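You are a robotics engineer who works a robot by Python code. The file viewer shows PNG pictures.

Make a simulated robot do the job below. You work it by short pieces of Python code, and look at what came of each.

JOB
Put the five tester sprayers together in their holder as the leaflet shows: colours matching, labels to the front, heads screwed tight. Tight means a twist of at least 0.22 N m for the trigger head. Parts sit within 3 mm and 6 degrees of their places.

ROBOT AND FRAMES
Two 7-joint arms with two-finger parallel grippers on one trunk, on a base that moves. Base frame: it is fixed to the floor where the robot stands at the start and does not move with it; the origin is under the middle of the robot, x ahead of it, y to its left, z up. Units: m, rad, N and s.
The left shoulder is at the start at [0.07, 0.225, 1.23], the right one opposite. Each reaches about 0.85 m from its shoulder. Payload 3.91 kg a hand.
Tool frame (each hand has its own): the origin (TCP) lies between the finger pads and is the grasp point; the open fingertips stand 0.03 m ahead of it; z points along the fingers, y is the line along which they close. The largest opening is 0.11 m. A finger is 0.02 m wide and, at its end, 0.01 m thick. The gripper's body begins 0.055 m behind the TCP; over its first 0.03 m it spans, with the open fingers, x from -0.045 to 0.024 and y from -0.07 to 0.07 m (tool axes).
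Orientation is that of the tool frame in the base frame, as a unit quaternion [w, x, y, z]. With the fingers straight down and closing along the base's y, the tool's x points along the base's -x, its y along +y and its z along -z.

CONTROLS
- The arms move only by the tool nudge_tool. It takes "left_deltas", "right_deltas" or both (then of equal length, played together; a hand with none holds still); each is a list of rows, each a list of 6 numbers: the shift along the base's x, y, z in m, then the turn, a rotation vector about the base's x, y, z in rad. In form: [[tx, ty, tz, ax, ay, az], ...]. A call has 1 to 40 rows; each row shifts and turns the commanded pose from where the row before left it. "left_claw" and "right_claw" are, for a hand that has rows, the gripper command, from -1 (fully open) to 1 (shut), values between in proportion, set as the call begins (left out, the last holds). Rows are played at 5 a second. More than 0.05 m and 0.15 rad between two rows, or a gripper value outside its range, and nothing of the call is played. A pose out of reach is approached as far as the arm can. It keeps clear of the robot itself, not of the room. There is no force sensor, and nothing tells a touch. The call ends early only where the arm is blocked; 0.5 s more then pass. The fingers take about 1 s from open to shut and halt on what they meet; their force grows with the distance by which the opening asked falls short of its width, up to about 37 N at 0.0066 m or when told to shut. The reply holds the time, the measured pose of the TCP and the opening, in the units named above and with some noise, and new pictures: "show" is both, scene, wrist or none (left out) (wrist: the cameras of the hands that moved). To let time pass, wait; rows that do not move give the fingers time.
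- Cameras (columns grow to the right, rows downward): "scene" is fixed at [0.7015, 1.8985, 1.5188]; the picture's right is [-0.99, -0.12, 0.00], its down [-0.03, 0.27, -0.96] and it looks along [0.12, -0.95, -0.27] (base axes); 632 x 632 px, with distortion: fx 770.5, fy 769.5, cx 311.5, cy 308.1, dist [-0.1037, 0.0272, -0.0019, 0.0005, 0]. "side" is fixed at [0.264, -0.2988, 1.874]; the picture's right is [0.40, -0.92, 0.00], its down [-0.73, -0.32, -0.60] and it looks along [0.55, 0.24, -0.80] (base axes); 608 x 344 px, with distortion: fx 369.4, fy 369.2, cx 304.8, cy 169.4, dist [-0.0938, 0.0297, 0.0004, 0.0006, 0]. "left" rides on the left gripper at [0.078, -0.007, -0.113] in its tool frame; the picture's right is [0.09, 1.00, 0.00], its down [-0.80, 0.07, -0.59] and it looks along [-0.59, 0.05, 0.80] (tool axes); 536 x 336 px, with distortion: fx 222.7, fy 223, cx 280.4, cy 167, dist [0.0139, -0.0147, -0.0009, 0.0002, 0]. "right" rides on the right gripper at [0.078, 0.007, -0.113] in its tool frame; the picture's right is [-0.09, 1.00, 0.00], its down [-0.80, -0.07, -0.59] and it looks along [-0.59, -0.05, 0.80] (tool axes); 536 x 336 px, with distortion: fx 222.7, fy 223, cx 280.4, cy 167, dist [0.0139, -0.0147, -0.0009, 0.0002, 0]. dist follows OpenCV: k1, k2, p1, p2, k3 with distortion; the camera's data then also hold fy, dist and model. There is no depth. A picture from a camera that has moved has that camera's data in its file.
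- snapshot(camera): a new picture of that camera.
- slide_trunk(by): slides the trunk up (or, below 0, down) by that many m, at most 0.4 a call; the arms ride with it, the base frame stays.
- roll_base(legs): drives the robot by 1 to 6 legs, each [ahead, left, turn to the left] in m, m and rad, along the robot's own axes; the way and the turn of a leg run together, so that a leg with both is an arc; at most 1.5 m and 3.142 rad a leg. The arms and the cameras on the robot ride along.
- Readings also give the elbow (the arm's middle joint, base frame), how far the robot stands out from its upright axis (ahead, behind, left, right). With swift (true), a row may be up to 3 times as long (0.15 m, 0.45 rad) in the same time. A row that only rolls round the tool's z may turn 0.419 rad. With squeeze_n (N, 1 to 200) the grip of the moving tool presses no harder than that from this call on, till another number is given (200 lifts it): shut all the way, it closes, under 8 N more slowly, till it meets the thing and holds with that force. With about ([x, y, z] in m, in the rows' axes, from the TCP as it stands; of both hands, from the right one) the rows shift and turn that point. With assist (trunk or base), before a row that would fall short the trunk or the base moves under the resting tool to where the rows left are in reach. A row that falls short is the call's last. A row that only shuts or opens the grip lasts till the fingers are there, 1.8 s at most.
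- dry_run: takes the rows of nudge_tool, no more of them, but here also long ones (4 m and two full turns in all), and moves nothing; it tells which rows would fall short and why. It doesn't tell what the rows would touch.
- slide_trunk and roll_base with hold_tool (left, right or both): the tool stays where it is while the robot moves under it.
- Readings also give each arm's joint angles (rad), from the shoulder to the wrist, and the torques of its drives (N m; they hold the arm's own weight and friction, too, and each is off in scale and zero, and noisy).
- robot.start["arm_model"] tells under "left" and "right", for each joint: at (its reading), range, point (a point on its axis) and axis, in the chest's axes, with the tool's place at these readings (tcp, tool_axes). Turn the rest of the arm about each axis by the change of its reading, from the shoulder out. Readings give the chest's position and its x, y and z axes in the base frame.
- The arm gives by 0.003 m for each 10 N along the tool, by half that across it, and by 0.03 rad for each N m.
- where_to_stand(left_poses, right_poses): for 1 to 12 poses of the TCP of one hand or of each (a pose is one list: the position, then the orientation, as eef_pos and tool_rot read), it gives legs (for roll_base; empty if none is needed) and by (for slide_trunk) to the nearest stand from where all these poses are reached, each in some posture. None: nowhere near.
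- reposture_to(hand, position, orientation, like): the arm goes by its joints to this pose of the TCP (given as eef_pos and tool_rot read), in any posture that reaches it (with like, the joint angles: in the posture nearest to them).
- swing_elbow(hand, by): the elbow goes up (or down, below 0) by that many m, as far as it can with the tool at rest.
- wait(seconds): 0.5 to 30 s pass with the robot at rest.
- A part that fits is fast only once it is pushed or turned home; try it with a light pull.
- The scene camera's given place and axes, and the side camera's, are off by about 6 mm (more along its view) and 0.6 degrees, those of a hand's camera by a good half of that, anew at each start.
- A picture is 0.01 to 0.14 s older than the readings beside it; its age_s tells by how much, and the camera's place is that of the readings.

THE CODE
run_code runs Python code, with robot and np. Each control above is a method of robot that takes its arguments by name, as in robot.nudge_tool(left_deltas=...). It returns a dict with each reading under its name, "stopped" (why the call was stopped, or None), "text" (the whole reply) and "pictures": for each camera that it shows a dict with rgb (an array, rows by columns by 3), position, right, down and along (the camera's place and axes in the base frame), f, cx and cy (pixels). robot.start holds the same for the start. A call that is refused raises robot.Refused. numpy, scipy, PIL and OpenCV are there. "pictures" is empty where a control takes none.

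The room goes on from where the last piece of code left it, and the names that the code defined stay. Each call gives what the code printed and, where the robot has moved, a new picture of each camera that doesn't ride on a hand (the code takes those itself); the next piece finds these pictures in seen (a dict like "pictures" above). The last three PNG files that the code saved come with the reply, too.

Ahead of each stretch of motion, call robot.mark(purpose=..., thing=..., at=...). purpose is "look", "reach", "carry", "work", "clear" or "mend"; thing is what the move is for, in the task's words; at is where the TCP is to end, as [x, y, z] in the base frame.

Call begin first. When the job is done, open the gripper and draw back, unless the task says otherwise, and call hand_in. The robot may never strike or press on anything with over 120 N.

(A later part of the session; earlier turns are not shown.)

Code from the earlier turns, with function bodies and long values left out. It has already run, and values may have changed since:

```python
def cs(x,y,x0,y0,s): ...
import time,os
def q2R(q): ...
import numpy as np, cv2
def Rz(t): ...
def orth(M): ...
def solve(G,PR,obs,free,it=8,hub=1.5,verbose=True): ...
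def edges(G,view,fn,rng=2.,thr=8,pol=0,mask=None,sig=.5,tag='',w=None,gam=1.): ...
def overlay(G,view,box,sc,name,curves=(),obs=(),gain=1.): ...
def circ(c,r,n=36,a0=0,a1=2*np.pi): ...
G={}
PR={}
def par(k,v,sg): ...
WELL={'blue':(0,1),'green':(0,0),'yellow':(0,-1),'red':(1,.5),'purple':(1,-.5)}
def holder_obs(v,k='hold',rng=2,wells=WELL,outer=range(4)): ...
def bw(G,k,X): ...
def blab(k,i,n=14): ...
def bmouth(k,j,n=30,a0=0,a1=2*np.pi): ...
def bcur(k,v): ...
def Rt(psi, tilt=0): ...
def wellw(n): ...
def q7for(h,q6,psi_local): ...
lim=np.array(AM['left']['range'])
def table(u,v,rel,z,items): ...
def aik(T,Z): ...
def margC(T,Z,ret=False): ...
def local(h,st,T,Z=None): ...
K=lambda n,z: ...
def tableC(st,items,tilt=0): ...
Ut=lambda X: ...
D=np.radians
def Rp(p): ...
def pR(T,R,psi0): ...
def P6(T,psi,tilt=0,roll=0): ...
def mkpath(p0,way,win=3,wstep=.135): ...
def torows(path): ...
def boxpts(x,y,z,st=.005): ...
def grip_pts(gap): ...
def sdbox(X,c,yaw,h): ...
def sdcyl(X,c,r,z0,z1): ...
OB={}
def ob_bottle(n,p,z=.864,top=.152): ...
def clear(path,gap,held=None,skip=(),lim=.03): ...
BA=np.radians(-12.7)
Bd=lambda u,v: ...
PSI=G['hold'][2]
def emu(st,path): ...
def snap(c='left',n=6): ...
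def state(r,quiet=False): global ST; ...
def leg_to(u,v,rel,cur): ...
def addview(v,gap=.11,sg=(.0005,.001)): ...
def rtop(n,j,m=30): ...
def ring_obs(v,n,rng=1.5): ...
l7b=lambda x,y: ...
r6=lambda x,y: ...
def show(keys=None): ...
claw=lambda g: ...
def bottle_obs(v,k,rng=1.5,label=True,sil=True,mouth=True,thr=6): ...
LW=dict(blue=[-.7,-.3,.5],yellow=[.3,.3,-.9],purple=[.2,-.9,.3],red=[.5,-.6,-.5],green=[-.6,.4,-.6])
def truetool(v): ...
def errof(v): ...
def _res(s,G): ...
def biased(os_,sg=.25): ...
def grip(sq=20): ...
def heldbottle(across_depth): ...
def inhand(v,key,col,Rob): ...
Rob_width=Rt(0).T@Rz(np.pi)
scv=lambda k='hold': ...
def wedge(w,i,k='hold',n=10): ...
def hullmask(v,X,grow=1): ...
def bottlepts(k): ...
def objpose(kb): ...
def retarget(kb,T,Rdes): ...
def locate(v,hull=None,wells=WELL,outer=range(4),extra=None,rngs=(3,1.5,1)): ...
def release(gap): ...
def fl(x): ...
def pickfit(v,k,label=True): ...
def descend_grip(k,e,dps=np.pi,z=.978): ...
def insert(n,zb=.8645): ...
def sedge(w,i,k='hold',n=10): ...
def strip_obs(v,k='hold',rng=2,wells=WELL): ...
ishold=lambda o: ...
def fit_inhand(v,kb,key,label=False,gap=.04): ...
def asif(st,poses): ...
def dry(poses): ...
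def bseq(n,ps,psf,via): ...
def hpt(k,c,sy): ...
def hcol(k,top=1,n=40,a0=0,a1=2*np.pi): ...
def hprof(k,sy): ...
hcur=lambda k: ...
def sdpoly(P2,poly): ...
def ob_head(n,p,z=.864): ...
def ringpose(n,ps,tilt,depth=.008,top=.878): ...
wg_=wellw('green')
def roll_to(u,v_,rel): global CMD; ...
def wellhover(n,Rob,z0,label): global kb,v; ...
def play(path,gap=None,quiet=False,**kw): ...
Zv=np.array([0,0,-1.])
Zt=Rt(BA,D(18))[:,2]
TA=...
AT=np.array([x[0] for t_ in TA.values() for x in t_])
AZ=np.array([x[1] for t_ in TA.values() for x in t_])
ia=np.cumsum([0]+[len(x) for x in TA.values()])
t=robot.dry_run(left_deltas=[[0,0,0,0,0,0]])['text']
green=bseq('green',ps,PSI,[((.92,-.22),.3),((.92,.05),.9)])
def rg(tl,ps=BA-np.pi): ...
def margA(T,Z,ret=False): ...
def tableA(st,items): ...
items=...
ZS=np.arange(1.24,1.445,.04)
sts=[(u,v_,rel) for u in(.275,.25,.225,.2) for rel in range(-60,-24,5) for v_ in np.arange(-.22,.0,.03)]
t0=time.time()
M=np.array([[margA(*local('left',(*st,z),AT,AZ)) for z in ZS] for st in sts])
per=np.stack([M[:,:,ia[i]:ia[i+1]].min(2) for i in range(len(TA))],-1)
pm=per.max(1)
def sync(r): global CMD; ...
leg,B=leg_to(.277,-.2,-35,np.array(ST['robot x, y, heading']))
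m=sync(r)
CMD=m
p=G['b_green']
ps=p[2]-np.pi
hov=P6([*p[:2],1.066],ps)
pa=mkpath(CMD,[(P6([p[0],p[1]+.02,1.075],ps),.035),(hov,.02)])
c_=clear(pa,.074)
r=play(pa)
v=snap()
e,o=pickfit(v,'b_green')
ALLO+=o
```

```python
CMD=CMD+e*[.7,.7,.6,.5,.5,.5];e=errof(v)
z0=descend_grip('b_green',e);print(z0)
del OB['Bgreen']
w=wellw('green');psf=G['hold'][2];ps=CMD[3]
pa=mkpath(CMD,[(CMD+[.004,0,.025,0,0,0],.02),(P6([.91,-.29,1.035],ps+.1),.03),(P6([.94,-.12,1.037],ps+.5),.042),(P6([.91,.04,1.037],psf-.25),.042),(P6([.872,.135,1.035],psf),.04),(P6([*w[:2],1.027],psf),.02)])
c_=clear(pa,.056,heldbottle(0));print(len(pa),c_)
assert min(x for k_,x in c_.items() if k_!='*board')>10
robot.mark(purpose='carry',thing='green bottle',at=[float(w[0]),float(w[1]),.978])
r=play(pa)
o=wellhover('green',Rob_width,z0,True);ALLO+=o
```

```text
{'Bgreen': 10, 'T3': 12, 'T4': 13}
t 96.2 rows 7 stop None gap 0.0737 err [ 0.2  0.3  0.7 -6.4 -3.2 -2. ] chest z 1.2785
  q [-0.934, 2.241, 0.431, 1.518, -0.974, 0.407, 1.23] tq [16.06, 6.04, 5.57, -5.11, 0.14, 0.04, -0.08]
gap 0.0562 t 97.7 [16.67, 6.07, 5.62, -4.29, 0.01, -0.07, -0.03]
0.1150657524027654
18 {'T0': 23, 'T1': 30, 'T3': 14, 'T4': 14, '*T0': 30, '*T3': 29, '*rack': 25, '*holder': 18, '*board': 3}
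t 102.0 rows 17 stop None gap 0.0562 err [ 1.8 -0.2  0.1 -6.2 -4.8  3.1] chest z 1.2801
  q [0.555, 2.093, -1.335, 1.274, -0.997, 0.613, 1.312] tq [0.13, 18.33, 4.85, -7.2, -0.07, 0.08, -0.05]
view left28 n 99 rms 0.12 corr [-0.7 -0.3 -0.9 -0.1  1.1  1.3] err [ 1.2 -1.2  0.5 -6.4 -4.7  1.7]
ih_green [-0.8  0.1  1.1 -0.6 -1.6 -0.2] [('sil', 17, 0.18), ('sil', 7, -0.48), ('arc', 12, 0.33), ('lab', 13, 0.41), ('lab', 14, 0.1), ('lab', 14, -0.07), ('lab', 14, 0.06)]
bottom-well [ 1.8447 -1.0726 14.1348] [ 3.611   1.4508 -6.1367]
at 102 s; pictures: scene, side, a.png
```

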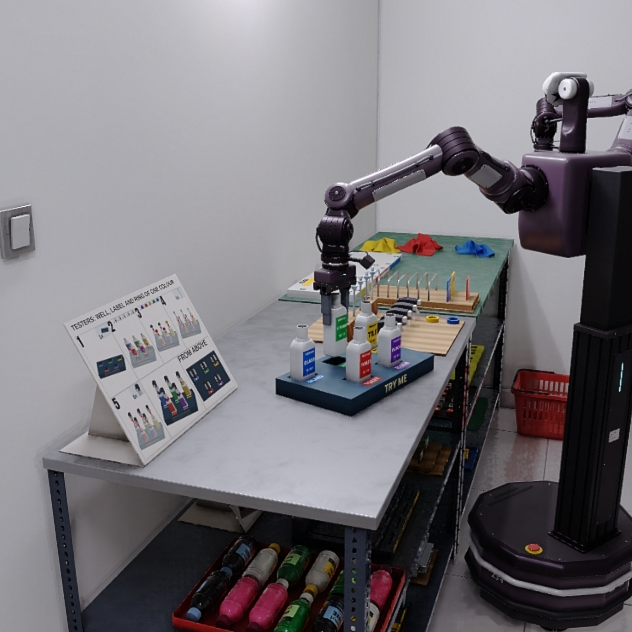

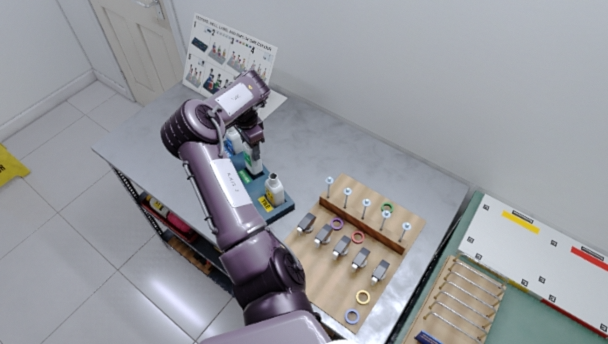

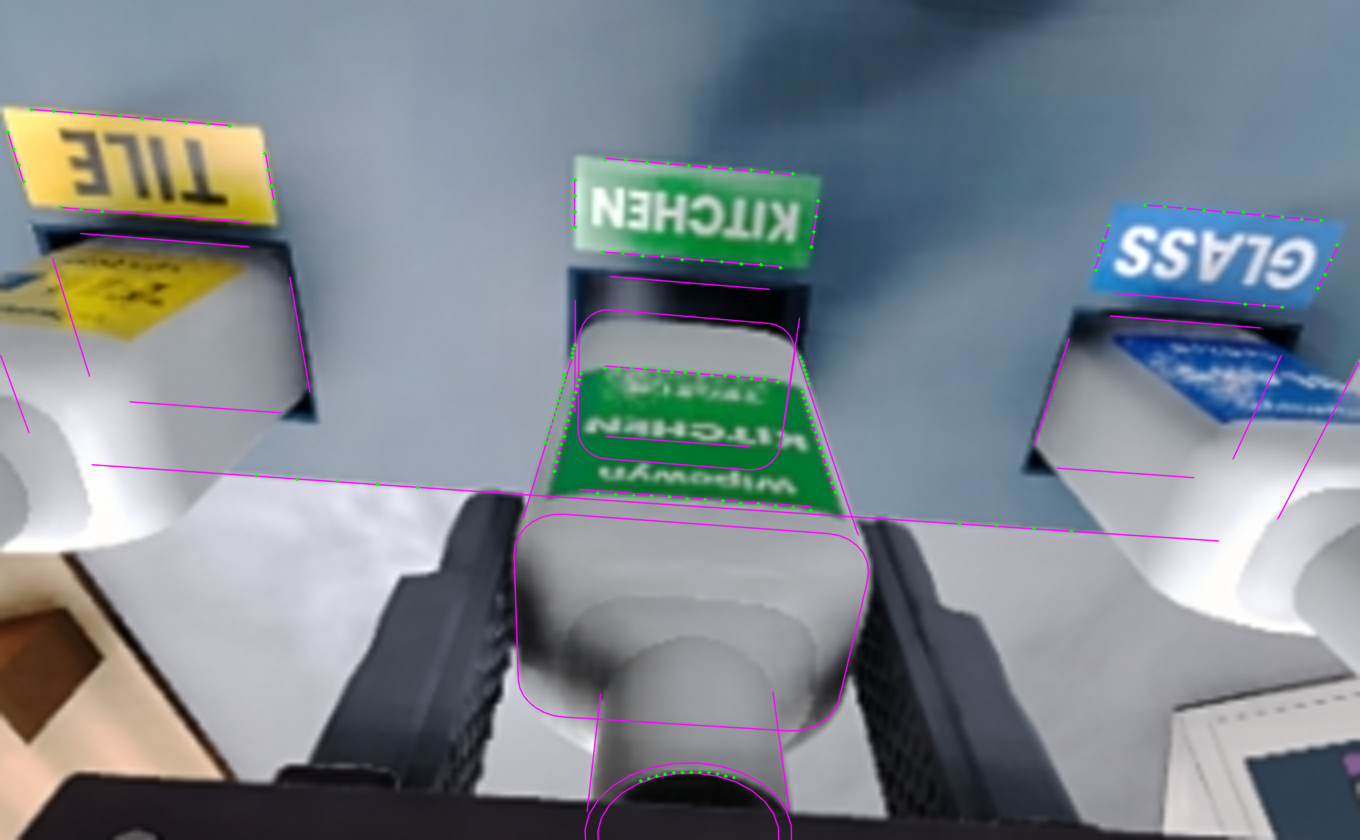

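```python
tb=insert('green',.864);assert tb[2]<.868
CMD=CMD+[0,0,0,-.005,0,0]
robot.mark(purpose='clear',thing='green bottle',at=fl(CMD+[0,0,.085,0,0,0]))
release(.072)
for ps,tl,rl in((BA-np.pi/2,0,0),(BA-np.pi,0,0),(BA-np.pi,-.1,0)):
    g=ringpose('green',ps,tl);seq=np.array([CMD+[0,0,.09,0,0,0],P6([.94,-.1,1.06],ps,tl),g+[0,0,.1,0,0,0],g,g+[0,0,.15,0,0,0],P6([*wg_[:2],1.07],D(-60),tl),P6([*wg_[:2],1.01],D(-60),tl)])
    print(np.degrees(ps),tl,dry(seq),clear(np.array([g+[0,0,.1,0,0,0],g+[0,0,.05,0,0,0],g]),.056,lim=.04))
```

```text
t 104.1 rows 8 stop None gap 0.0562 err [ 1.5  0.9  1.6 -2.3 -1.5 -2.8] chest z 1.2801
  q [0.62, 2.019, -1.459, 1.253, -0.902, 0.578, 1.351] tq [-0.08, 17.02, 4.07, -6.7, 0.15, 0.17, -0.09]
view left29 n 87 rms 0.15 corr [-1.2  0.1  0.1 -0.5  1.5  0.3] err [ 0.4 -0.6  1.6 -3.8 -2.  -3.5]
ih_green [-0.7  0.1  0.9 -1.2 -2.3 -0.8] [('sil', 16, 0.32), ('sil', 20, -0.55), ('arc', 12, 0.4), ('lab', 13, 0.44), ('lab', 14, 0.03), ('lab', 14, -0.14), ('lab', 14, 0.1)]
bottom [0.8666 0.1465 0.8653] [ -0.8944   0.0277 -31.9499] [-5.752  -0.5729  3.1466]
open 0.0723 t 104.8
-102.7 0 every row is in reach {'T2': 22, 'T3': 21, 'board': 5}
-192.7 0 every row is in reach {'board': 5}
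-192.7 -0.1 every row is in reach {'T2': 31, 'T3': 31, 'board': 4}
at 105 s; pictures: scene, side
```

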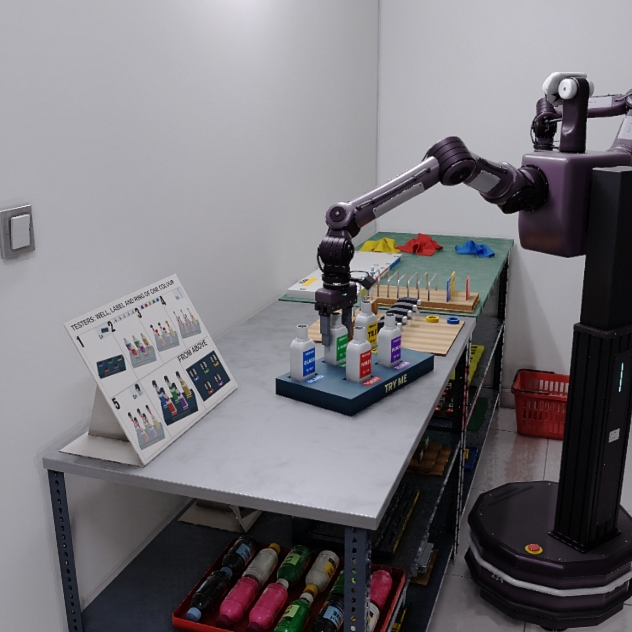

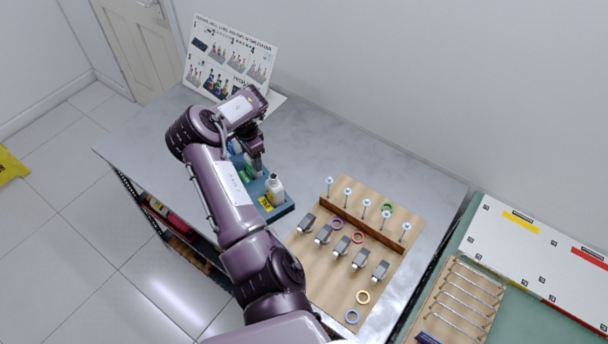

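```python
g=ringpose('green',BA-np.pi/2,0);hov=g+[0,0,.045,0,0,0]
pa=mkpath(CMD,[(CMD+[0,0,.07,0,0,0],.025),(CMD+[.015,-.025,.092,-.05,0,0],.03),(P6([.945,-.1,1.062],g[3]+.3),.042),(P6([g[0]+.004,g[1]+.015,1.0],g[3]),.04),(hov,.022)]);c_=clear(pa,.072);print(len(pa),c_)
assert min(c_.values())>7
robot.mark(purpose='reach',thing='green ring',at=fl(g))
r=play(pa)
v=snap();addview(v,.072,(.001,.002))
def ringfit(v,n):
    k='r_'+n;PR[k]=(G[k].copy(),np.array([.001,.001]))
    for rr in(3,1.5,1):
        o=ring_obs2(v,n,rr);solve(G,PR,o,['v_'+v.name,k],verbose=False)
    e=errof(v);print(k,G[k],'err',(e*1000).round(1),[(x.tag,len(x.uv),float(x.res(G).mean().round(2)),float(x.res(G).std().round(2))) for x in o]);return e,o
def ring_obs2(v,n,rng):return sum([edges(G,v,rtop(n,j,60),rng=rng,tag='r%s%d'%(n,j),sig=.35,pol=(1 if j==0 else -1)*RPOL,w=None) for j in(0,1)],[])
RPOL=0
e,o=ringfit(v,'green')
rcur=lambda n:[rtop(n,0,60),rtop(n,1,60),lambda G:circ([*G['r_'+n],G['bz'][0]],G['ring'][1],60),lambda G:circ([*G['r_'+n],G['bz'][0]],G['ring'][0],60)]
overlay(G,v,(200,70,360,200),8,'a.png',rcur('green'),o)
```

```text
22 {'T0': 26, 'T2': 22, 'T3': 21, 'Bgreen': 8}
t 109.6 rows 21 stop None gap 0.0723 err [ 0.  -0.2  0.9  2.4  2.6 -0.8] chest z 1.2791
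  q [-0.988, 2.281, 0.236, 1.372, -0.759, 0.515, 1.107] tq [15.84, 6.52, 4.18, -6.51, 0.11, -0.03, -0.07]
r_green [ 0.9255 -0.2982] err [ 0.6 -0.5  1.3  2.8  3.5 -0.4] [('rgreen0', 60, 0.26, 0.14), ('rgreen1', 59, -0.14, 0.14)]
at 110 s; pictures: scene, side, a.png
```

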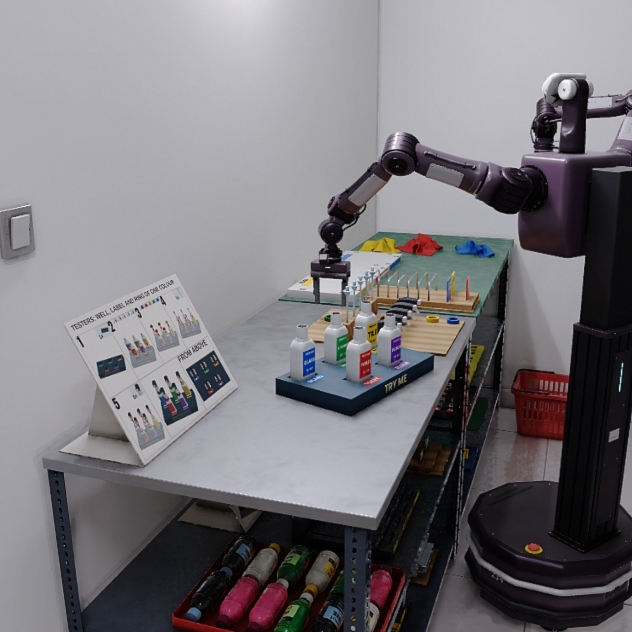

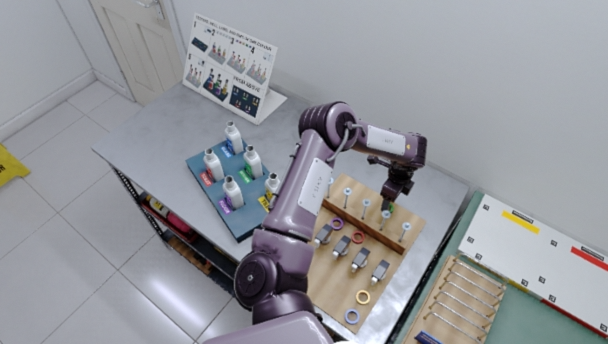

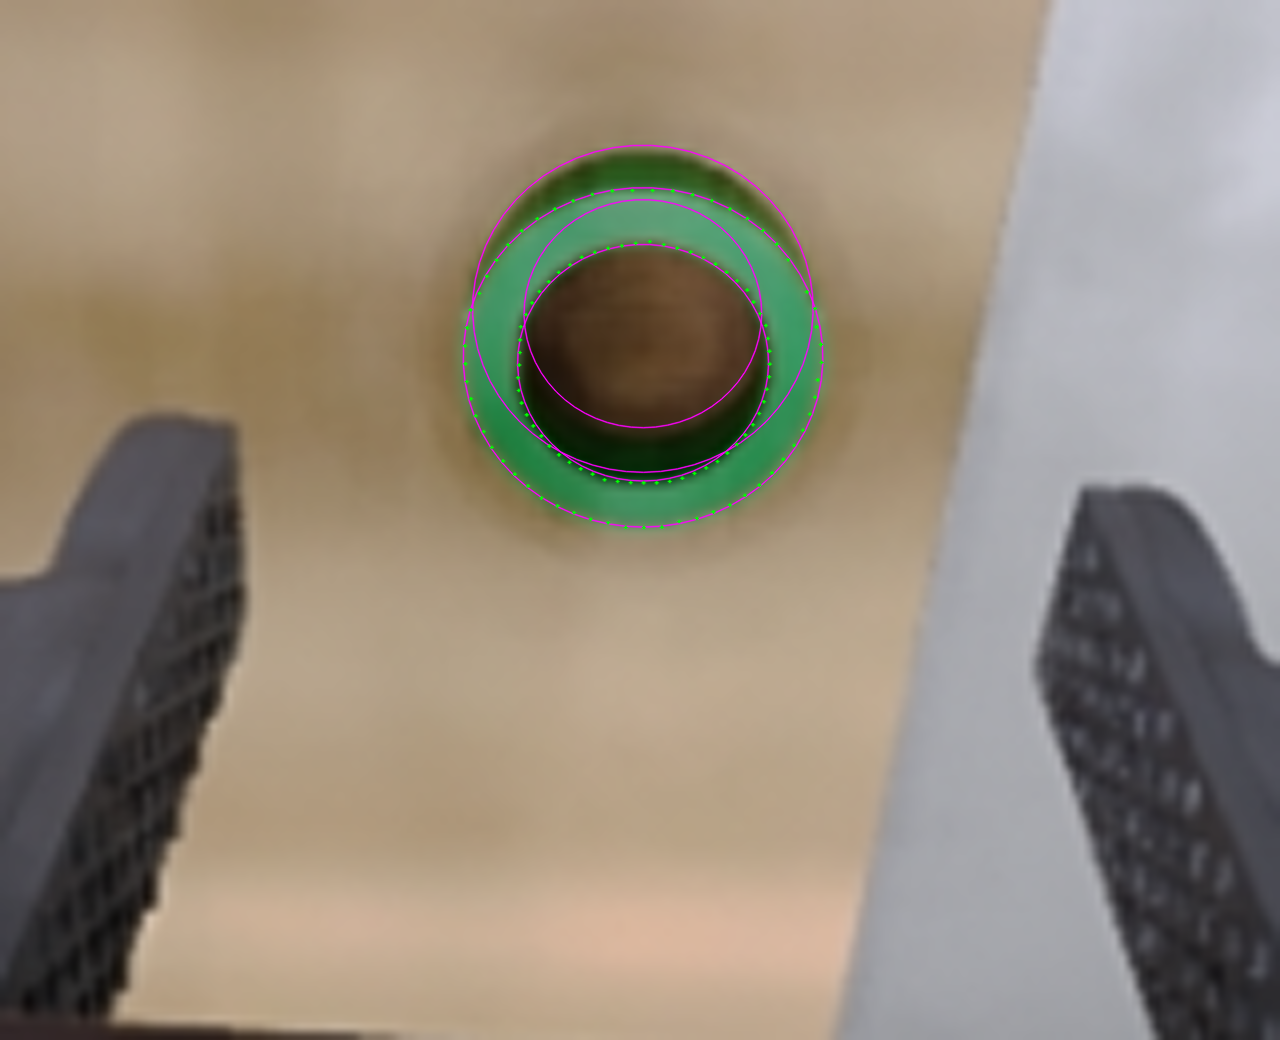

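```python
ALLO+=o
def FREE():return [k for k in G if not k.startswith(('ih_','B_','hp','hd0','hd1','hd2','hd3','hd4','hwid','collar'))]
for k in PR:
    if k.startswith(('b_','r_')):PR[k]=(G[k].copy(),np.ones(len(G[k]))*.01)
SD=solve(G,PR,ALLO,FREE(),verbose=False);show(['cam_left','ring','bz','bh','hold','hz','r_','neck'])
def ringgrasp(n,e,ps,tilt,gap):
    g=ringpose(n,ps,tilt,top=G['bz'][0]+G['ring'][2])-e*[1,1,.7,.5,.5,.5]
    pb=mkpath(CMD,[(g+[0,0,.02,0,0,0],.02),(g,.012)]);c_=clear(pb,gap);print(c_);assert min(c_.values())>=1
    r=play(pb,gap);return grip(15)
e=errof(v);r=ringgrasp('green',e,BA-np.pi/2,0,.056)
v=snap();addview(v,ST['left_finger_gap'],(.001,.002))
def ringhand(v,n,tilt):
    Rob=Rt(0,tilt).T
    f=inhand(v,'ir_'+n,n,Rob);f.z0=0;return f
def rcirc(kr,j,z=0,n=60,a0=0,a1=2*np.pi):return lambda G:bw(G,kr,circ([0,0,z],G['ring'][j],n,a0,a1))
def fit_ring_inhand(v,n,tilt,new=True):
    key='ir_'+n
    if new:par(key,[0,0,.03-.008/np.cos(tilt),0,0,0],[.002,.0005,.002,.01,.02,1e-4])
    kr=ringhand(v,n,tilt);fr=v.free;v.free=None
    for rr in(3,1.5,1):
        o=edges(G,v,rcirc(kr,0),rng=rr,tag='in',sig=.35,thr=5)+edges(G,v,rcirc(kr,1,0,24,np.pi-.95,np.pi+.95),rng=rr,tag='of',sig=.35,thr=5)+edges(G,v,rcirc(kr,1,0,24,-.95,.95),rng=rr,tag='ob',sig=.35,thr=5)
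        sd=solve(G,PR,o,[key],verbose=False)
    v.free=fr;print(key,(G[key]*1000).round(1),(sd[key]*1000).round(1),[(x.tag,len(x.uv),float(x.res(G).mean().round(2)),float(x.res(G).std().round(2))) for x in o]);return kr,o
kr,oi=fit_ring_inhand(v,'green',0)
overlay(G,v,(220,95,345,200),9,'a.png',[rcirc(kr,0),rcirc(kr,1),rcirc(kr,0,-.012),rcirc(kr,1,-.012)],oi)
```

```text
cam_left [-0.0004 -0.0029  0.0034  0.0042 -0.0001 -0.0071] [0.0003 0.0006 0.0008 0.0008 0.0007 0.0008]
hold [ 0.8117  0.1795 -0.5328] [0.0003 0.0003 0.0008]
hz [0.8971] [0.001]
bz [0.864] [0.0012]
bh [0.108 0.124 0.152] [0.01   0.01   0.0008]
neck [0.0108 0.0123] [0.0001 0.0001]
ring [0.0134 0.019  0.0133] [0.     0.     0.0008]
r_purple [ 0.8073 -0.1711] [0.0003 0.0003]
r_red [ 0.7909 -0.2458] [0.0003 0.0003]
r_green [ 0.9256 -0.2984] [0.0004 0.0003]
r_blue [ 0.563  -0.3088] [0.0003 0.0003]
r_yellow [ 0.6232 -0.3187] [0.0003 0.0003]
{'T2': 21, 'T3': 20, 'board': 3}
t 111.6 rows 6 stop None gap 0.0599 err [ 0.6  0.2  0.4  3.7 -0.7 -2.2] chest z 1.2791
  q [-1.141, 2.29, 0.278, 1.312, -0.672, 0.483, 1.134] tq [16.31, 6.05, 3.58, -6.55, 0.09, 0.1, -0.08]
gap 0.037 t 113.1 [16.28, 5.69, 3.5, -6.42, 0.02, 0.07, -0.06]
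ir_green [-0.1  0.4 21.  -3.   3.8  0. ] [0.3 0.  0.4 6.  7.9 0.1] [('in', 60, 0.13, 0.2), ('of', 23, -0.03, 0.06), ('ob', 24, -0.22, 0.14)]
at 113 s; pictures: scene, side, a.png
```

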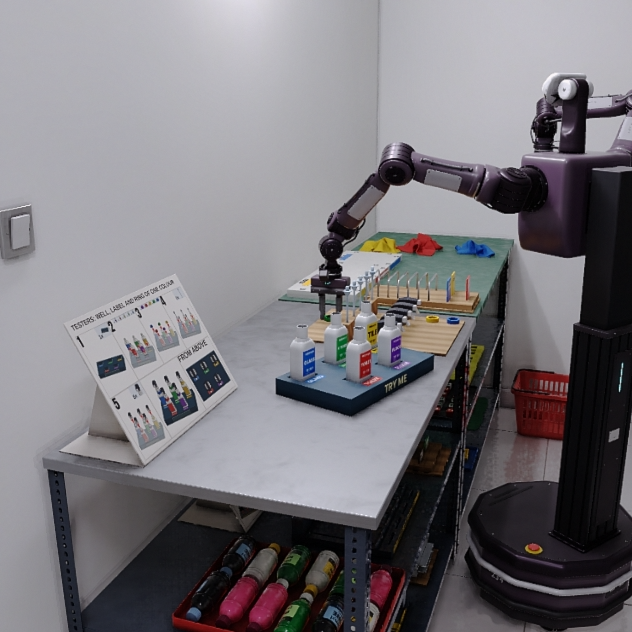

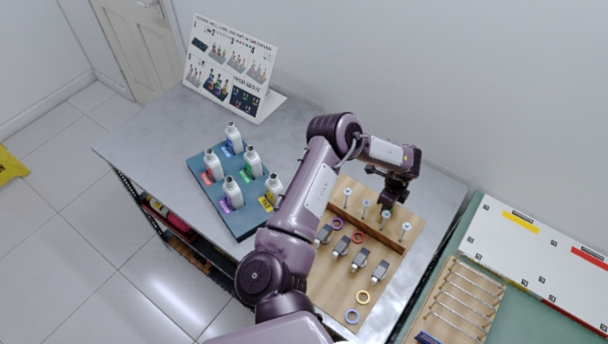

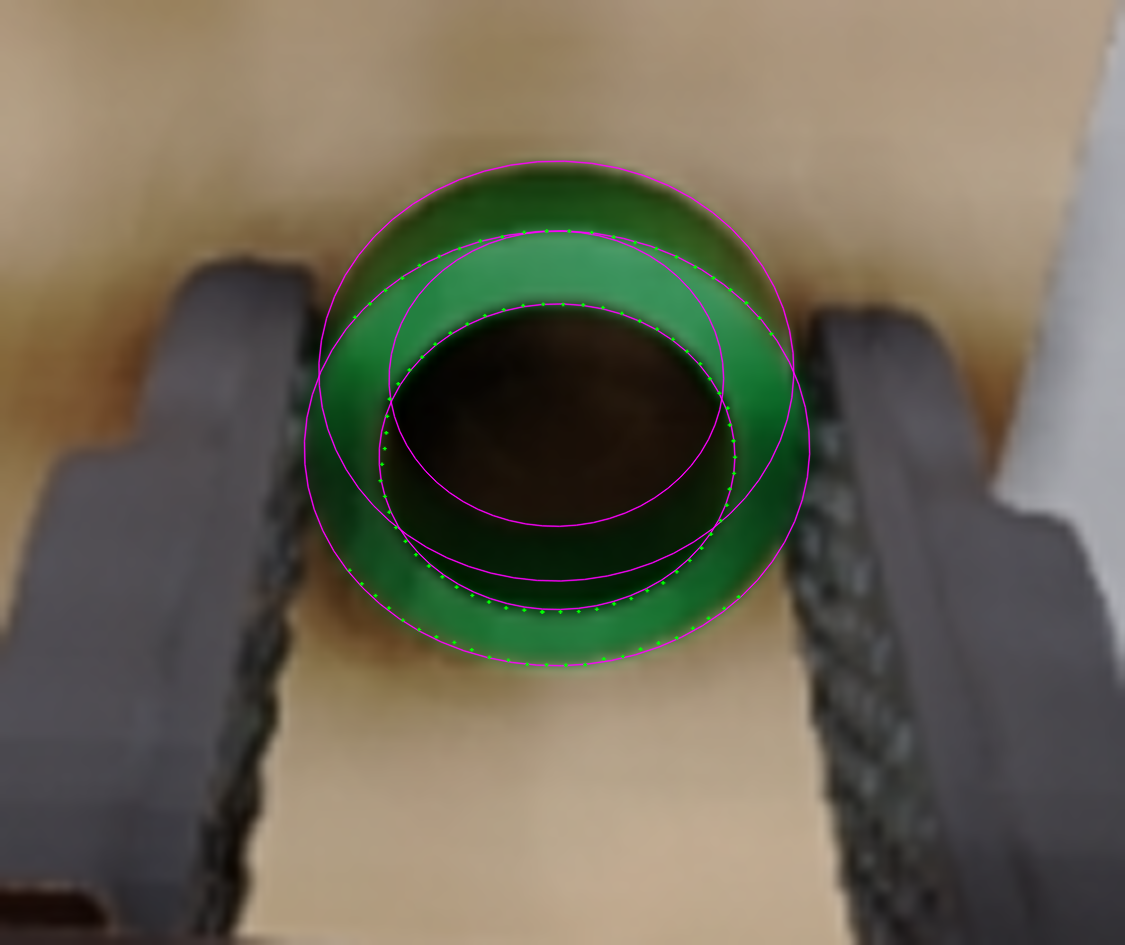

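```python
heldring=np.vstack([circ([0,0,z],.019,24) for z in(.021,.033)])
p=G['B_green'];ps=CMD[3];psf=D(-35)
hov=P6([*p[:2],1.072],psf)
pa=mkpath(CMD,[(CMD+[0,0,.03,0,0,0],.02),(P6([.935,-.24,1.02],ps+.1),.035),(P6([.935,-.08,1.085],ps+.55),.042),(P6([p[0]+.005,p[1]-.015,1.085],psf),.042),(hov,.02)]);c_=clear(pa,.038,heldring);print(len(pa),c_)
assert min(x for k_,x in c_.items() if 'board' not in k_)>10
robot.mark(purpose='carry',thing='green ring',at=[float(p[0]),float(p[1]),1.023])
r=play(pa)
v=snap();addview(v,ST['left_finger_gap'],(.001,.002))
kr,oi=fit_ring_inhand(v,'green',0,False)
overlay(G,v,(100,0,460,210),4,'a.png',[rcirc(kr,0),rcirc(kr,1)]+sum([bcur('B_'+n,v) for n in WELL],[])+scv(),oi)
overlay(G,v,(230,60,335,185),9,'b.png',[],gain=1.3)
```

```text
19 {'T2': 19, 'T3': 20, 'board': 3, 'Bgreen': 24, '*board': 1, '*Bgreen': 22}
t 117.2 rows 18 stop None gap 0.037 err [ 0.5  0.8  1.3  0.7 -1.9  1.6] chest z 1.2792
  q [0.532, 2.157, -1.243, 1.267, -1.114, 0.653, 1.171] tq [0.16, 17.71, 4.5, -7.16, 0.09, 0.1, -0.07]
ir_green [ 0.7  0.4 19.8  6.5 16.8 -0. ] [0.3 0.1 0.5 6.3 8.2 0.1] [('in', 55, 0.19, 0.23), ('of', 14, -0.15, 0.17), ('ob', 24, -0.14, 0.15)]
at 117 s; pictures: scene, side, a.png, b.png
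```

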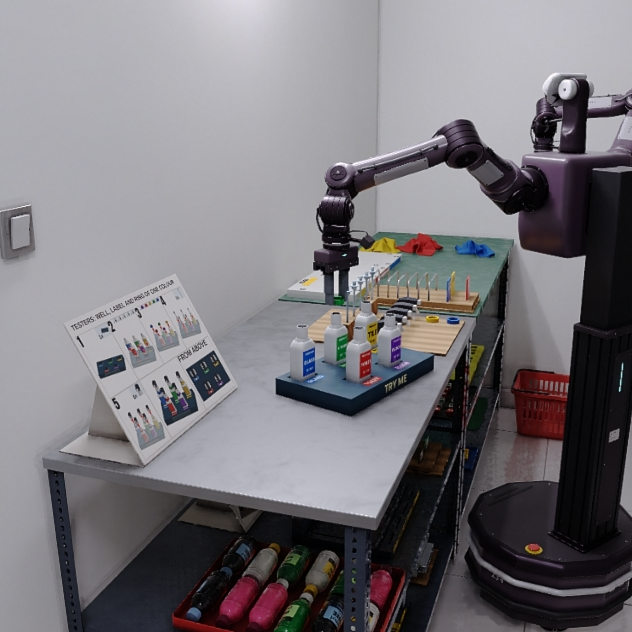

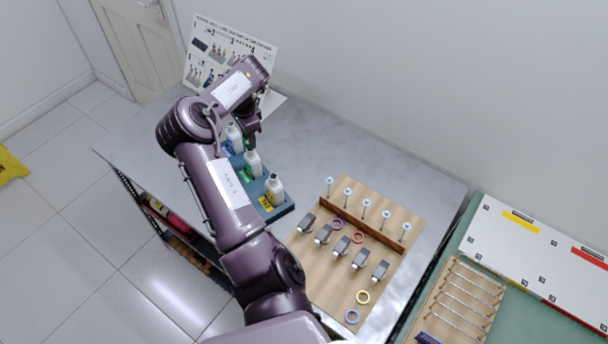

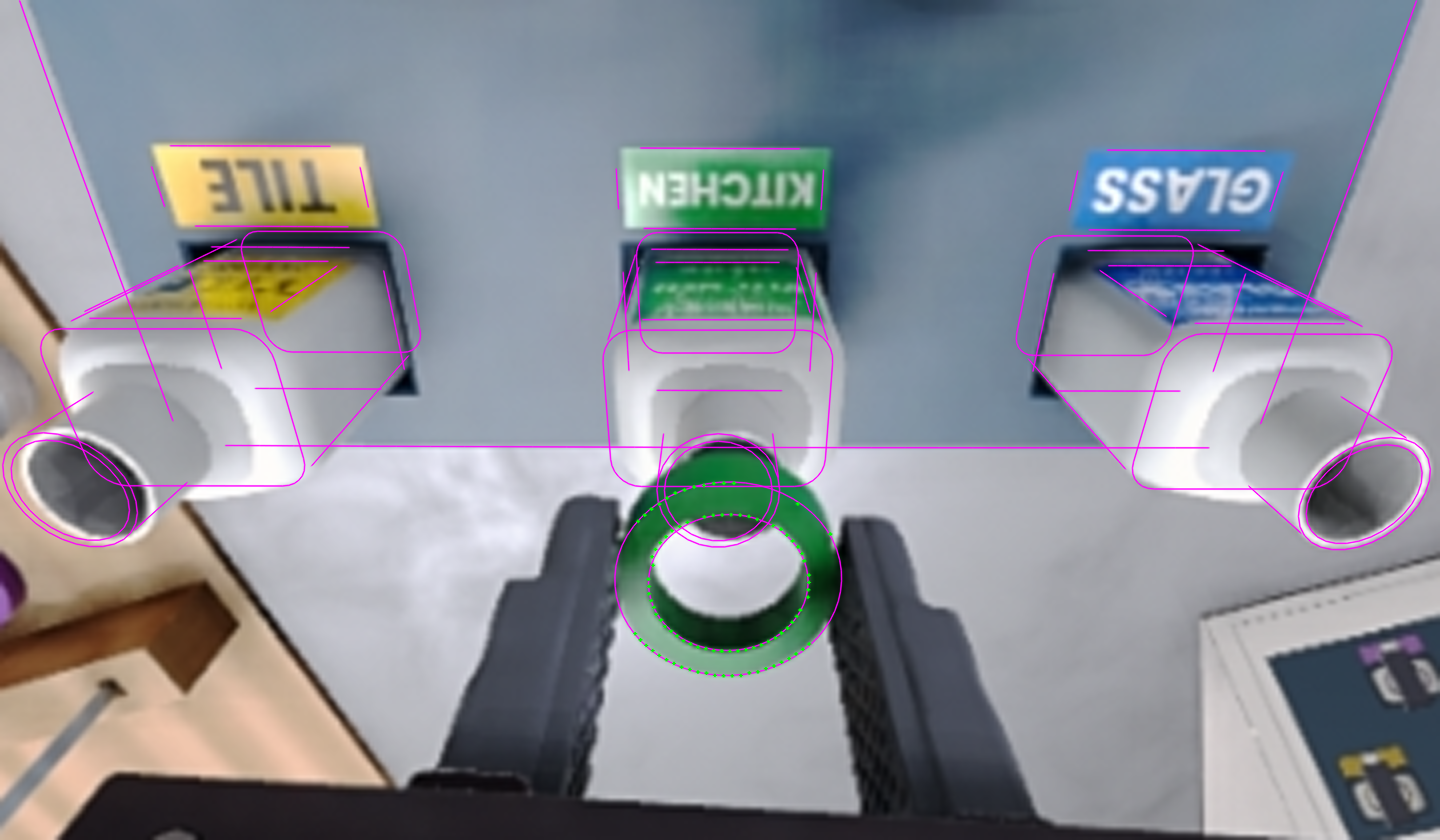

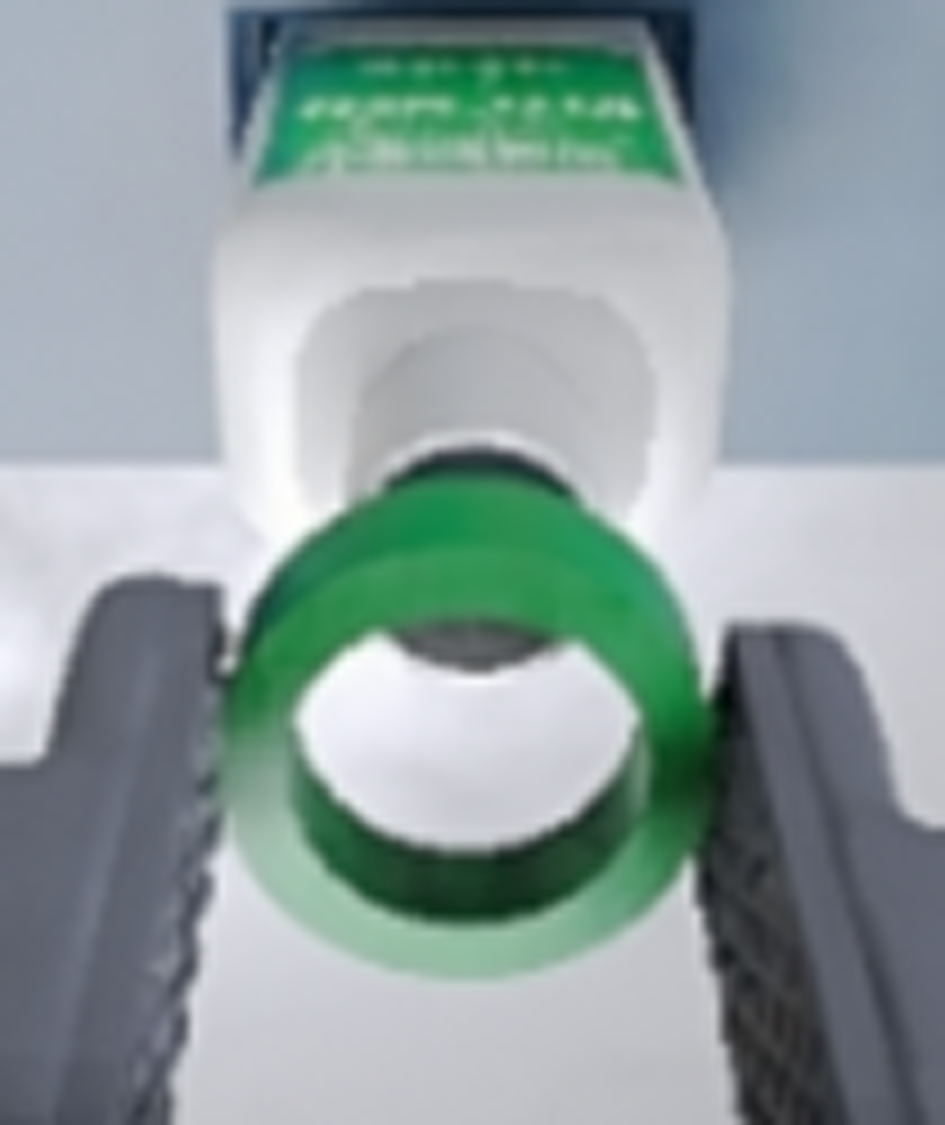

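```python
def polym(v,X,hull=True):
    m=np.zeros(v.free.shape,np.uint8);p=np.int32(np.round(np.clip(v.proj(G,X),-2000,2000)*16))
    cv2.fillPoly(m,[cv2.convexHull(p)[:,0]],1,8,4);return m>0
def grow(m,k):return cv2.dilate(m.astype(np.uint8),cv2.getStructuringElement(cv2.MORPH_ELLIPSE,(2*k+1,2*k+1)))>0
par('wz',.8655,.002)
def Bk(n):
    def f(G,X):
        p=G['B_'+n];return np.array(X)@Rz(p[2]).T+[p[0],p[1],G['wz'][0]]
    f.col=n;return f
def holderfit(v,occ=None,target=None,mouths=WELL,labels=WELL,loose=(),rngs=(3.5,1.5,1)):
    """fits the view to holder, labels and necks; occ: mask of what the hand holds"""
    f0=v.free.copy() if occ is None else v.free&~grow(occ,2)
    hb={n:polym(v,bottlepts(Bk(n))) for n in WELL}
    PR['v_'+v.name]=(np.zeros(6),np.array([.001]*3+[.002]*3))
    for n in WELL:PR['B_'+n]=(G['B_'+n].copy(),np.array([.0015,.0015,.04,1e-4]) if n in loose else np.array([.0005,.0005,.01,1e-4]))
    cam=v.pose(G)[1];dist={n:np.linalg.norm(G['B_'+n][:2]-cam[:2]) for n in WELL}
    for rr in rngs:
        v.free=f0&~grow(np.any(list(hb.values()),0),2)
        o=holder_obs(v,rng=rr,wells=())+strip_obs(v,rng=rr)
        for n in WELL:
            v.free=f0.copy()
            for m in WELL:
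                if dist[m]<dist[n]:v.free&=~grow(hb[m],1)
            if n in mouths:o+=biased(edges(G,v,bmouth(Bk(n),0,72),rng=rr,tag='mo'+n,sig=.3,thr=12,pol=MPOL))
            p=G['B_'+n]
            if n in labels and (cam[:2]-p[:2])@Rz(p[2])[:2,0]>.04:
                for i in range(4):o+=edges(G,v,blab(Bk(n),i),rng=min(rr,2),tag='lab'+n,sig=.5,thr=8,w=LW[n])
        solve(G,PR,o,['v_'+v.name]+['B_'+n for n in WELL]+[k for k in set(getattr(x,'bias',None) for x in o) if k],verbose=False)
    v.free=f0
    print('view',v.name,'n',sum(len(x.uv) for x in o),'rms %.2f'%np.sqrt(np.mean(np.concatenate([x.res(G) for x in o])**2)),'corr',(G['v_'+v.name]*1000).round(1),'err',(errof(v)*1000).round(1))
    print('  mouths',[(x.tag[2:],len(x.uv),float(x.res(G).mean().round(2)),float(x.res(G).std().round(2))) for x in o if x.tag[:2]=='mo'])
    return o
def bstat():
    print({n:((Rz(-G['hold'][2])[:2,:2]@(G['B_'+n][:2]-wellw(n)[:2])*1000).round(1).tolist(),float(np.degrees((G['B_'+n][2]-G['hold'][2])%(2*np.pi)-np.pi).round(1))) for n in WELL})
def ringocc(v,kr):
    m=polym(v,np.vstack([rcirc(kr,1)(G),rcirc(kr,1,-.012)(G)]));return m&~(polym(v,rcirc(kr,0)(G))&polym(v,rcirc(kr,0,-.012)(G)))
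MPOL=0;o_=edges(G,v,bmouth(Bk('blue'),0,72),rng=3,pol=1);o__=edges(G,v,bmouth(Bk('blue'),0,72),rng=3,pol=-1);print([len(x.uv) for x in o_],[len(x.uv) for x in o__],[x.res(G).mean() for x in o_+o__])
MPOL=1 if abs(o_[0].res(G).mean())<abs(o__[0].res(G).mean()) else -1;print(MPOL)
PR['ir_green']=(np.array([0,.0004,.021,0,0,0]),np.array([.002,.0005,.0003,.005,.005,1e-4]));kr,oi=fit_ring_inhand(v,'green',0,False)
o=holderfit(v,ringocc(v,kr),loose=WELL);bstat()
Rr,tr=objpose(kr);print('ring-neck',(tr[:2]-G['B_green'][:2])*1000,tr[2])
overlay(G,v,(100,0,460,210),4,'a.png',[rcirc(kr,0),rcirc(kr,1)]+sum([bcur(Bk(n),v) for n in WELL],[])+scv(),o+oi)
```

```text
[68] [72] [np.float64(2.1292823854087395), np.float64(0.060512512028960685)]
-1
ir_green [ 0.1  0.5 20.8  2.1  1.8 -0. ] [0.1 0.  0.2 4.3 3.9 0.1] [('in', 55, 0.24, 0.23), ('of', 15, -0.13, 0.2), ('ob', 24, -0.14, 0.13)]
view left32 n 402 rms 0.25 corr [-1.4  0.4  0.1 -1.5  0.8  1.1] err [ 0.4 -0.7  2.3  0.3 -2.6  0.6]
  mouths [('blue', 72, 0.0, 0.11), ('green', 26, 0.06, 0.17), ('yellow', 72, -0.02, 0.13)]
{'blue': ([-0.8, -2.2], 1.7), 'green': ([-1.0, 0.4], 0.5), 'yellow': ([-0.7, 1.9], 1.2), 'red': ([-0.1, -0.8], -0.0), 'purple': ([-0.3, -1.0], -0.1)}
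ring-neck [ 0.1357 -1.0891] 1.053477689559059
at 117 s; pictures: a.png
```

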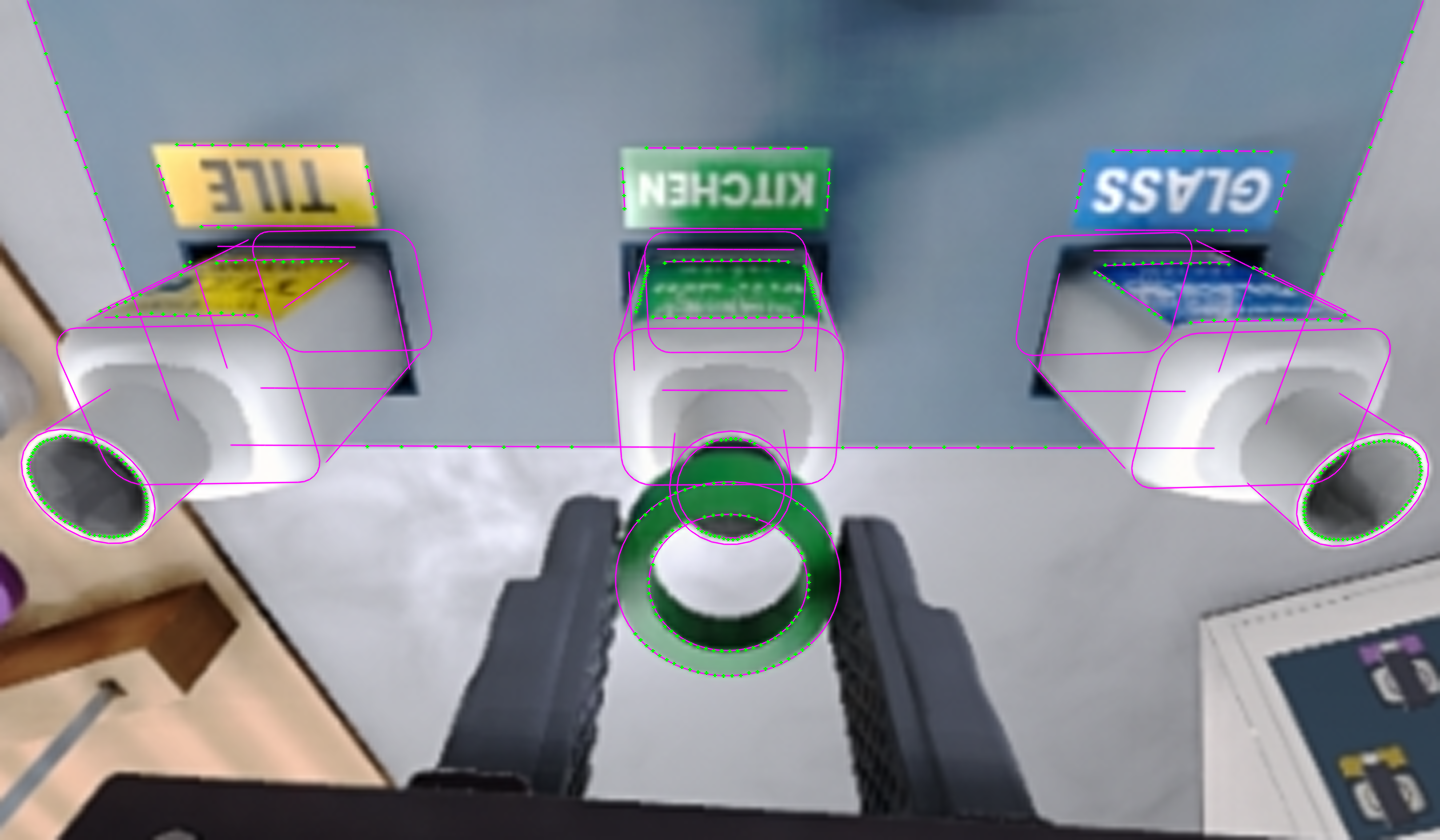

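```python
def globalfit(o):
    for n in WELL:PR['B_'+n]=(np.r_[wellw(n)[:2],G['hold'][2]+np.pi,.866],np.array([.0008,.0008,.03,1e-4]))
    return solve(G,PR,ALLO+o,FREE()+['B_'+n for n in WELL],verbose=False)
PR['wz']=(np.array([.8645]),np.array([.003]))
SD=globalfit(o);show(['wz','bh','bz','hz','lab','cam_left','v_'+v.name]);bstat()
o=holderfit(v,ringocc(v,kr),rngs=(1.5,1));bstat();ALLO+=o
kr,oi=fit_ring_inhand(v,'green',0,False)
Rr,tr=objpose(kr);print('ring-neck',(tr[:2]-G['B_green'][:2])*1000,tr[2],'neck top',G['wz']+G['bh'][2])
# neck base height from the shoulder ring seen on the outer bottles
for n,uv in(('blue',(1240,455)),('yellow',(210,455)),):
    o_,d_=v.ray(G,cs(*uv,100,0,4));c=G['B_'+n][:2];ts=np.linspace(.1,.35,2000);Xs=o_+ts[:,None]*d_;dd=np.linalg.norm(Xs[:,:2]-c,axis=1);i=np.argmax(dd<G['neck'][1]);print(n,Xs[i],Xs[i,2]-G['wz'])
```

```text
cam_left [-0.0004 -0.0029  0.0034  0.0042  0.0001 -0.0072] [0.0003 0.0006 0.0008 0.0008 0.0007 0.0008]
hz [0.8969] [0.0009]
bz [0.8638] [0.0011]
bh [0.108  0.124  0.1521] [0.01   0.01   0.0007]
lab [0.0222 0.0415 0.0995] [0.     0.0008 0.0007]
v_left32 [-0.0013  0.0003  0.0001 -0.0006  0.0007  0.001 ] [0.0004 0.0004 0.0003 0.0012 0.0009 0.0007]
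wz [0.8647] [0.0012]
{'blue': ([-0.6, -1.7], 1.7), 'green': ([-0.8, 0.4], 0.5), 'yellow': ([-0.5, 1.5], 1.1), 'red': ([-0.2, -0.1], 0.0), 'purple': ([-0.1, -0.1], 0.0)}
view left32 n 404 rms 0.25 corr [-1.3  0.3  0.2 -0.6  0.8  1. ] err [ 0.4 -0.6  2.2  0.2 -1.8  0.7]
  mouths [('blue', 72, 0.0, 0.11), ('green', 28, 0.06, 0.18), ('yellow', 72, -0.02, 0.12)]
{'blue': ([-0.6, -1.7], 1.8), 'green': ([-0.9, 0.4], 0.5), 'yellow': ([-0.6, 1.5], 1.2), 'red': ([-0.2, -0.1], 0.0), 'purple': ([-0.1, -0.1], 0.0)}
ir_green [ 0.1  0.5 20.8  2.2  2.2 -0. ] [0.1 0.  0.2 4.3 3.9 0.1] [('in', 55, 0.24, 0.23), ('of', 15, -0.13, 0.2), ('ob', 24, -0.15, 0.13)]
ring-neck [-0.1163 -0.9488] 1.053357508722006 neck top [1.0168]
blue [0.9286 0.2454 0.992 ] [0.1274]
yellow [0.8112 0.0448 0.9919] [0.1273]
at 117 s; pictures: none, as the robot has not moved
```

```python
Sx=snap('scene',12);Dx=snap('side',12)
def fixed_obs(Sx,Dx,ns_scene=WELL,ns_side=()):
    o=[]
    for n in ns_scene:
        if n in('blue','red','purple'):
            for i in(0,1,2):o+=edges(G,Sx,blab(Bk(n),i),rng=1.2,tag='lab'+n,sig=.4)
        else:o+=edges(G,Sx,blab(Bk(n),0),rng=1.2,tag='lab'+n,sig=.4)
    for n in ns_side:o+=biased(edges(G,Dx,bmouth(Bk(n),0),rng=1.2,tag='mo'+n,sig=.3,pol=MPOL))
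    return o+holder_obs(Sx,rng=1,wells=(),outer=(0,1))
of=fixed_obs(Sx,Dx,WELL,('red','purple','yellow'))
print([(x.tag,len(x.uv),float(x.res(G).mean().round(2))) for x in of])
SD=globalfit(of);show(['wz','bh','bz','hz','lab','cam_','v_'+v.name]);bstat()
print([(x.tag,len(x.uv),float(x.res(G).mean().round(2))) for x in of])
print([(x.tag,len(x.uv),float(x.res(G).mean().round(2))) for x in o])
overlay(G,Sx,(280,285,410,395),11,'a.png',sum([bcur(Bk(n),Sx) for n in WELL],[]),of)
```

```text
[('labblue', 13, -0.02), ('labblue', 14, 0.18), ('labgreen', 14, 0.01), ('labyellow', 2, -0.2), ('labred', 14, -0.17), ('labred', 14, 0.37), ('labred', 14, 0.32), ('labpurple', 14, -0.26), ('labpurple', 14, 0.19), ('labpurple', 14, 0.48), ('mored', 5, 0.44), ('mopurple', 5, -0.24), ('moyellow', 23, -0.42), ('h0', 30, 0.09), ('h1', 30, 0.07)]
cam_scene [-0.0054 -0.0052 -0.0028 -0.0027  0.     -0.0048] [0.0015 0.0016 0.0017 0.0007 0.0008 0.0006]
cam_side [-0.0002 -0.0066 -0.006   0.0069 -0.0031  0.0036] [0.0012 0.0016 0.0011 0.0014 0.0011 0.0009]
cam_left [-0.0004 -0.0029  0.0034  0.0042  0.0002 -0.0074] [0.0003 0.0006 0.0008 0.0007 0.0007 0.0008]
cam_right [ 0.0001  0.0018 -0.0009  0.0011  0.0052 -0.0062] [0.0006 0.0009 0.001  0.0015 0.0013 0.0013]
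hz [0.897] [0.0009]
bz [0.8638] [0.0011]
bh [0.108  0.124  0.1521] [0.01   0.01   0.0007]
lab [0.0222 0.0414 0.0995] [0.     0.0007 0.0007]
v_left32 [-0.0014  0.0002  0.0002 -0.0002  0.0007  0.0009] [0.0004 0.0003 0.0003 0.001  0.0009 0.0007]
wz [0.8643] [0.0012]
{'blue': ([-0.5, -1.4], 1.8), 'green': ([-0.7, 0.4], 0.5), 'yellow': ([-0.4, 1.2], 1.1), 'red': ([-0.6, 0.6], -1.3), 'purple': ([-0.6, 0.5], -0.8)}
[('labblue', 13, 0.08), ('labblue', 14, 0.05), ('labgreen', 14, 0.11), ('labyellow', 2, -0.1), ('labred', 14, 0.08), ('labred', 14, 0.04), ('labred', 14, 0.02), ('labpurple', 14, -0.01), ('labpurple', 14, 0.04), ('labpurple', 14, 0.19), ('mored', 5, 0.54), ('mopurple', 5, -0.03), ('moyellow', 23, -0.16), ('h0', 30, 0.04), ('h1', 30, 0.05)]
[('h0', 10, 0.03), ('h2', 10, -0.0), ('h3', 15, 0.02), ('sblue0', 4, -0.03), ('sblue1', 10, -0.15), ('sblue2', 4, -0.0), ('sblue3', 3, -0.06), ('sgreen0', 4, -0.11), ('sgreen1', 10, 0.12), ('sgreen2', 4, 0.03), ('syellow0', 4, 0.02), ('syellow1', 10, 0.07), ('syellow2', 4, -0.09), ('syellow3', 4, 0.39), ('moblue', 72, 0.0), ('labblue', 14, -0.16), ('labblue', 6, -0.47), ('labblue', 14, 0.09), ('labblue', 10, 0.43), ('mogreen', 28, 0.06), ('labgreen', 14, -0.27), ('labgreen', 14, -0.05), ('labgreen', 14, 0.22), ('labgreen', 14, 0.04), ('moyellow', 72, -0.02), ('labyellow', 13, -0.45), ('labyellow', 14, -0.38), ('labyellow', 9, -0.28)]
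at 117 s; pictures: a.png
```

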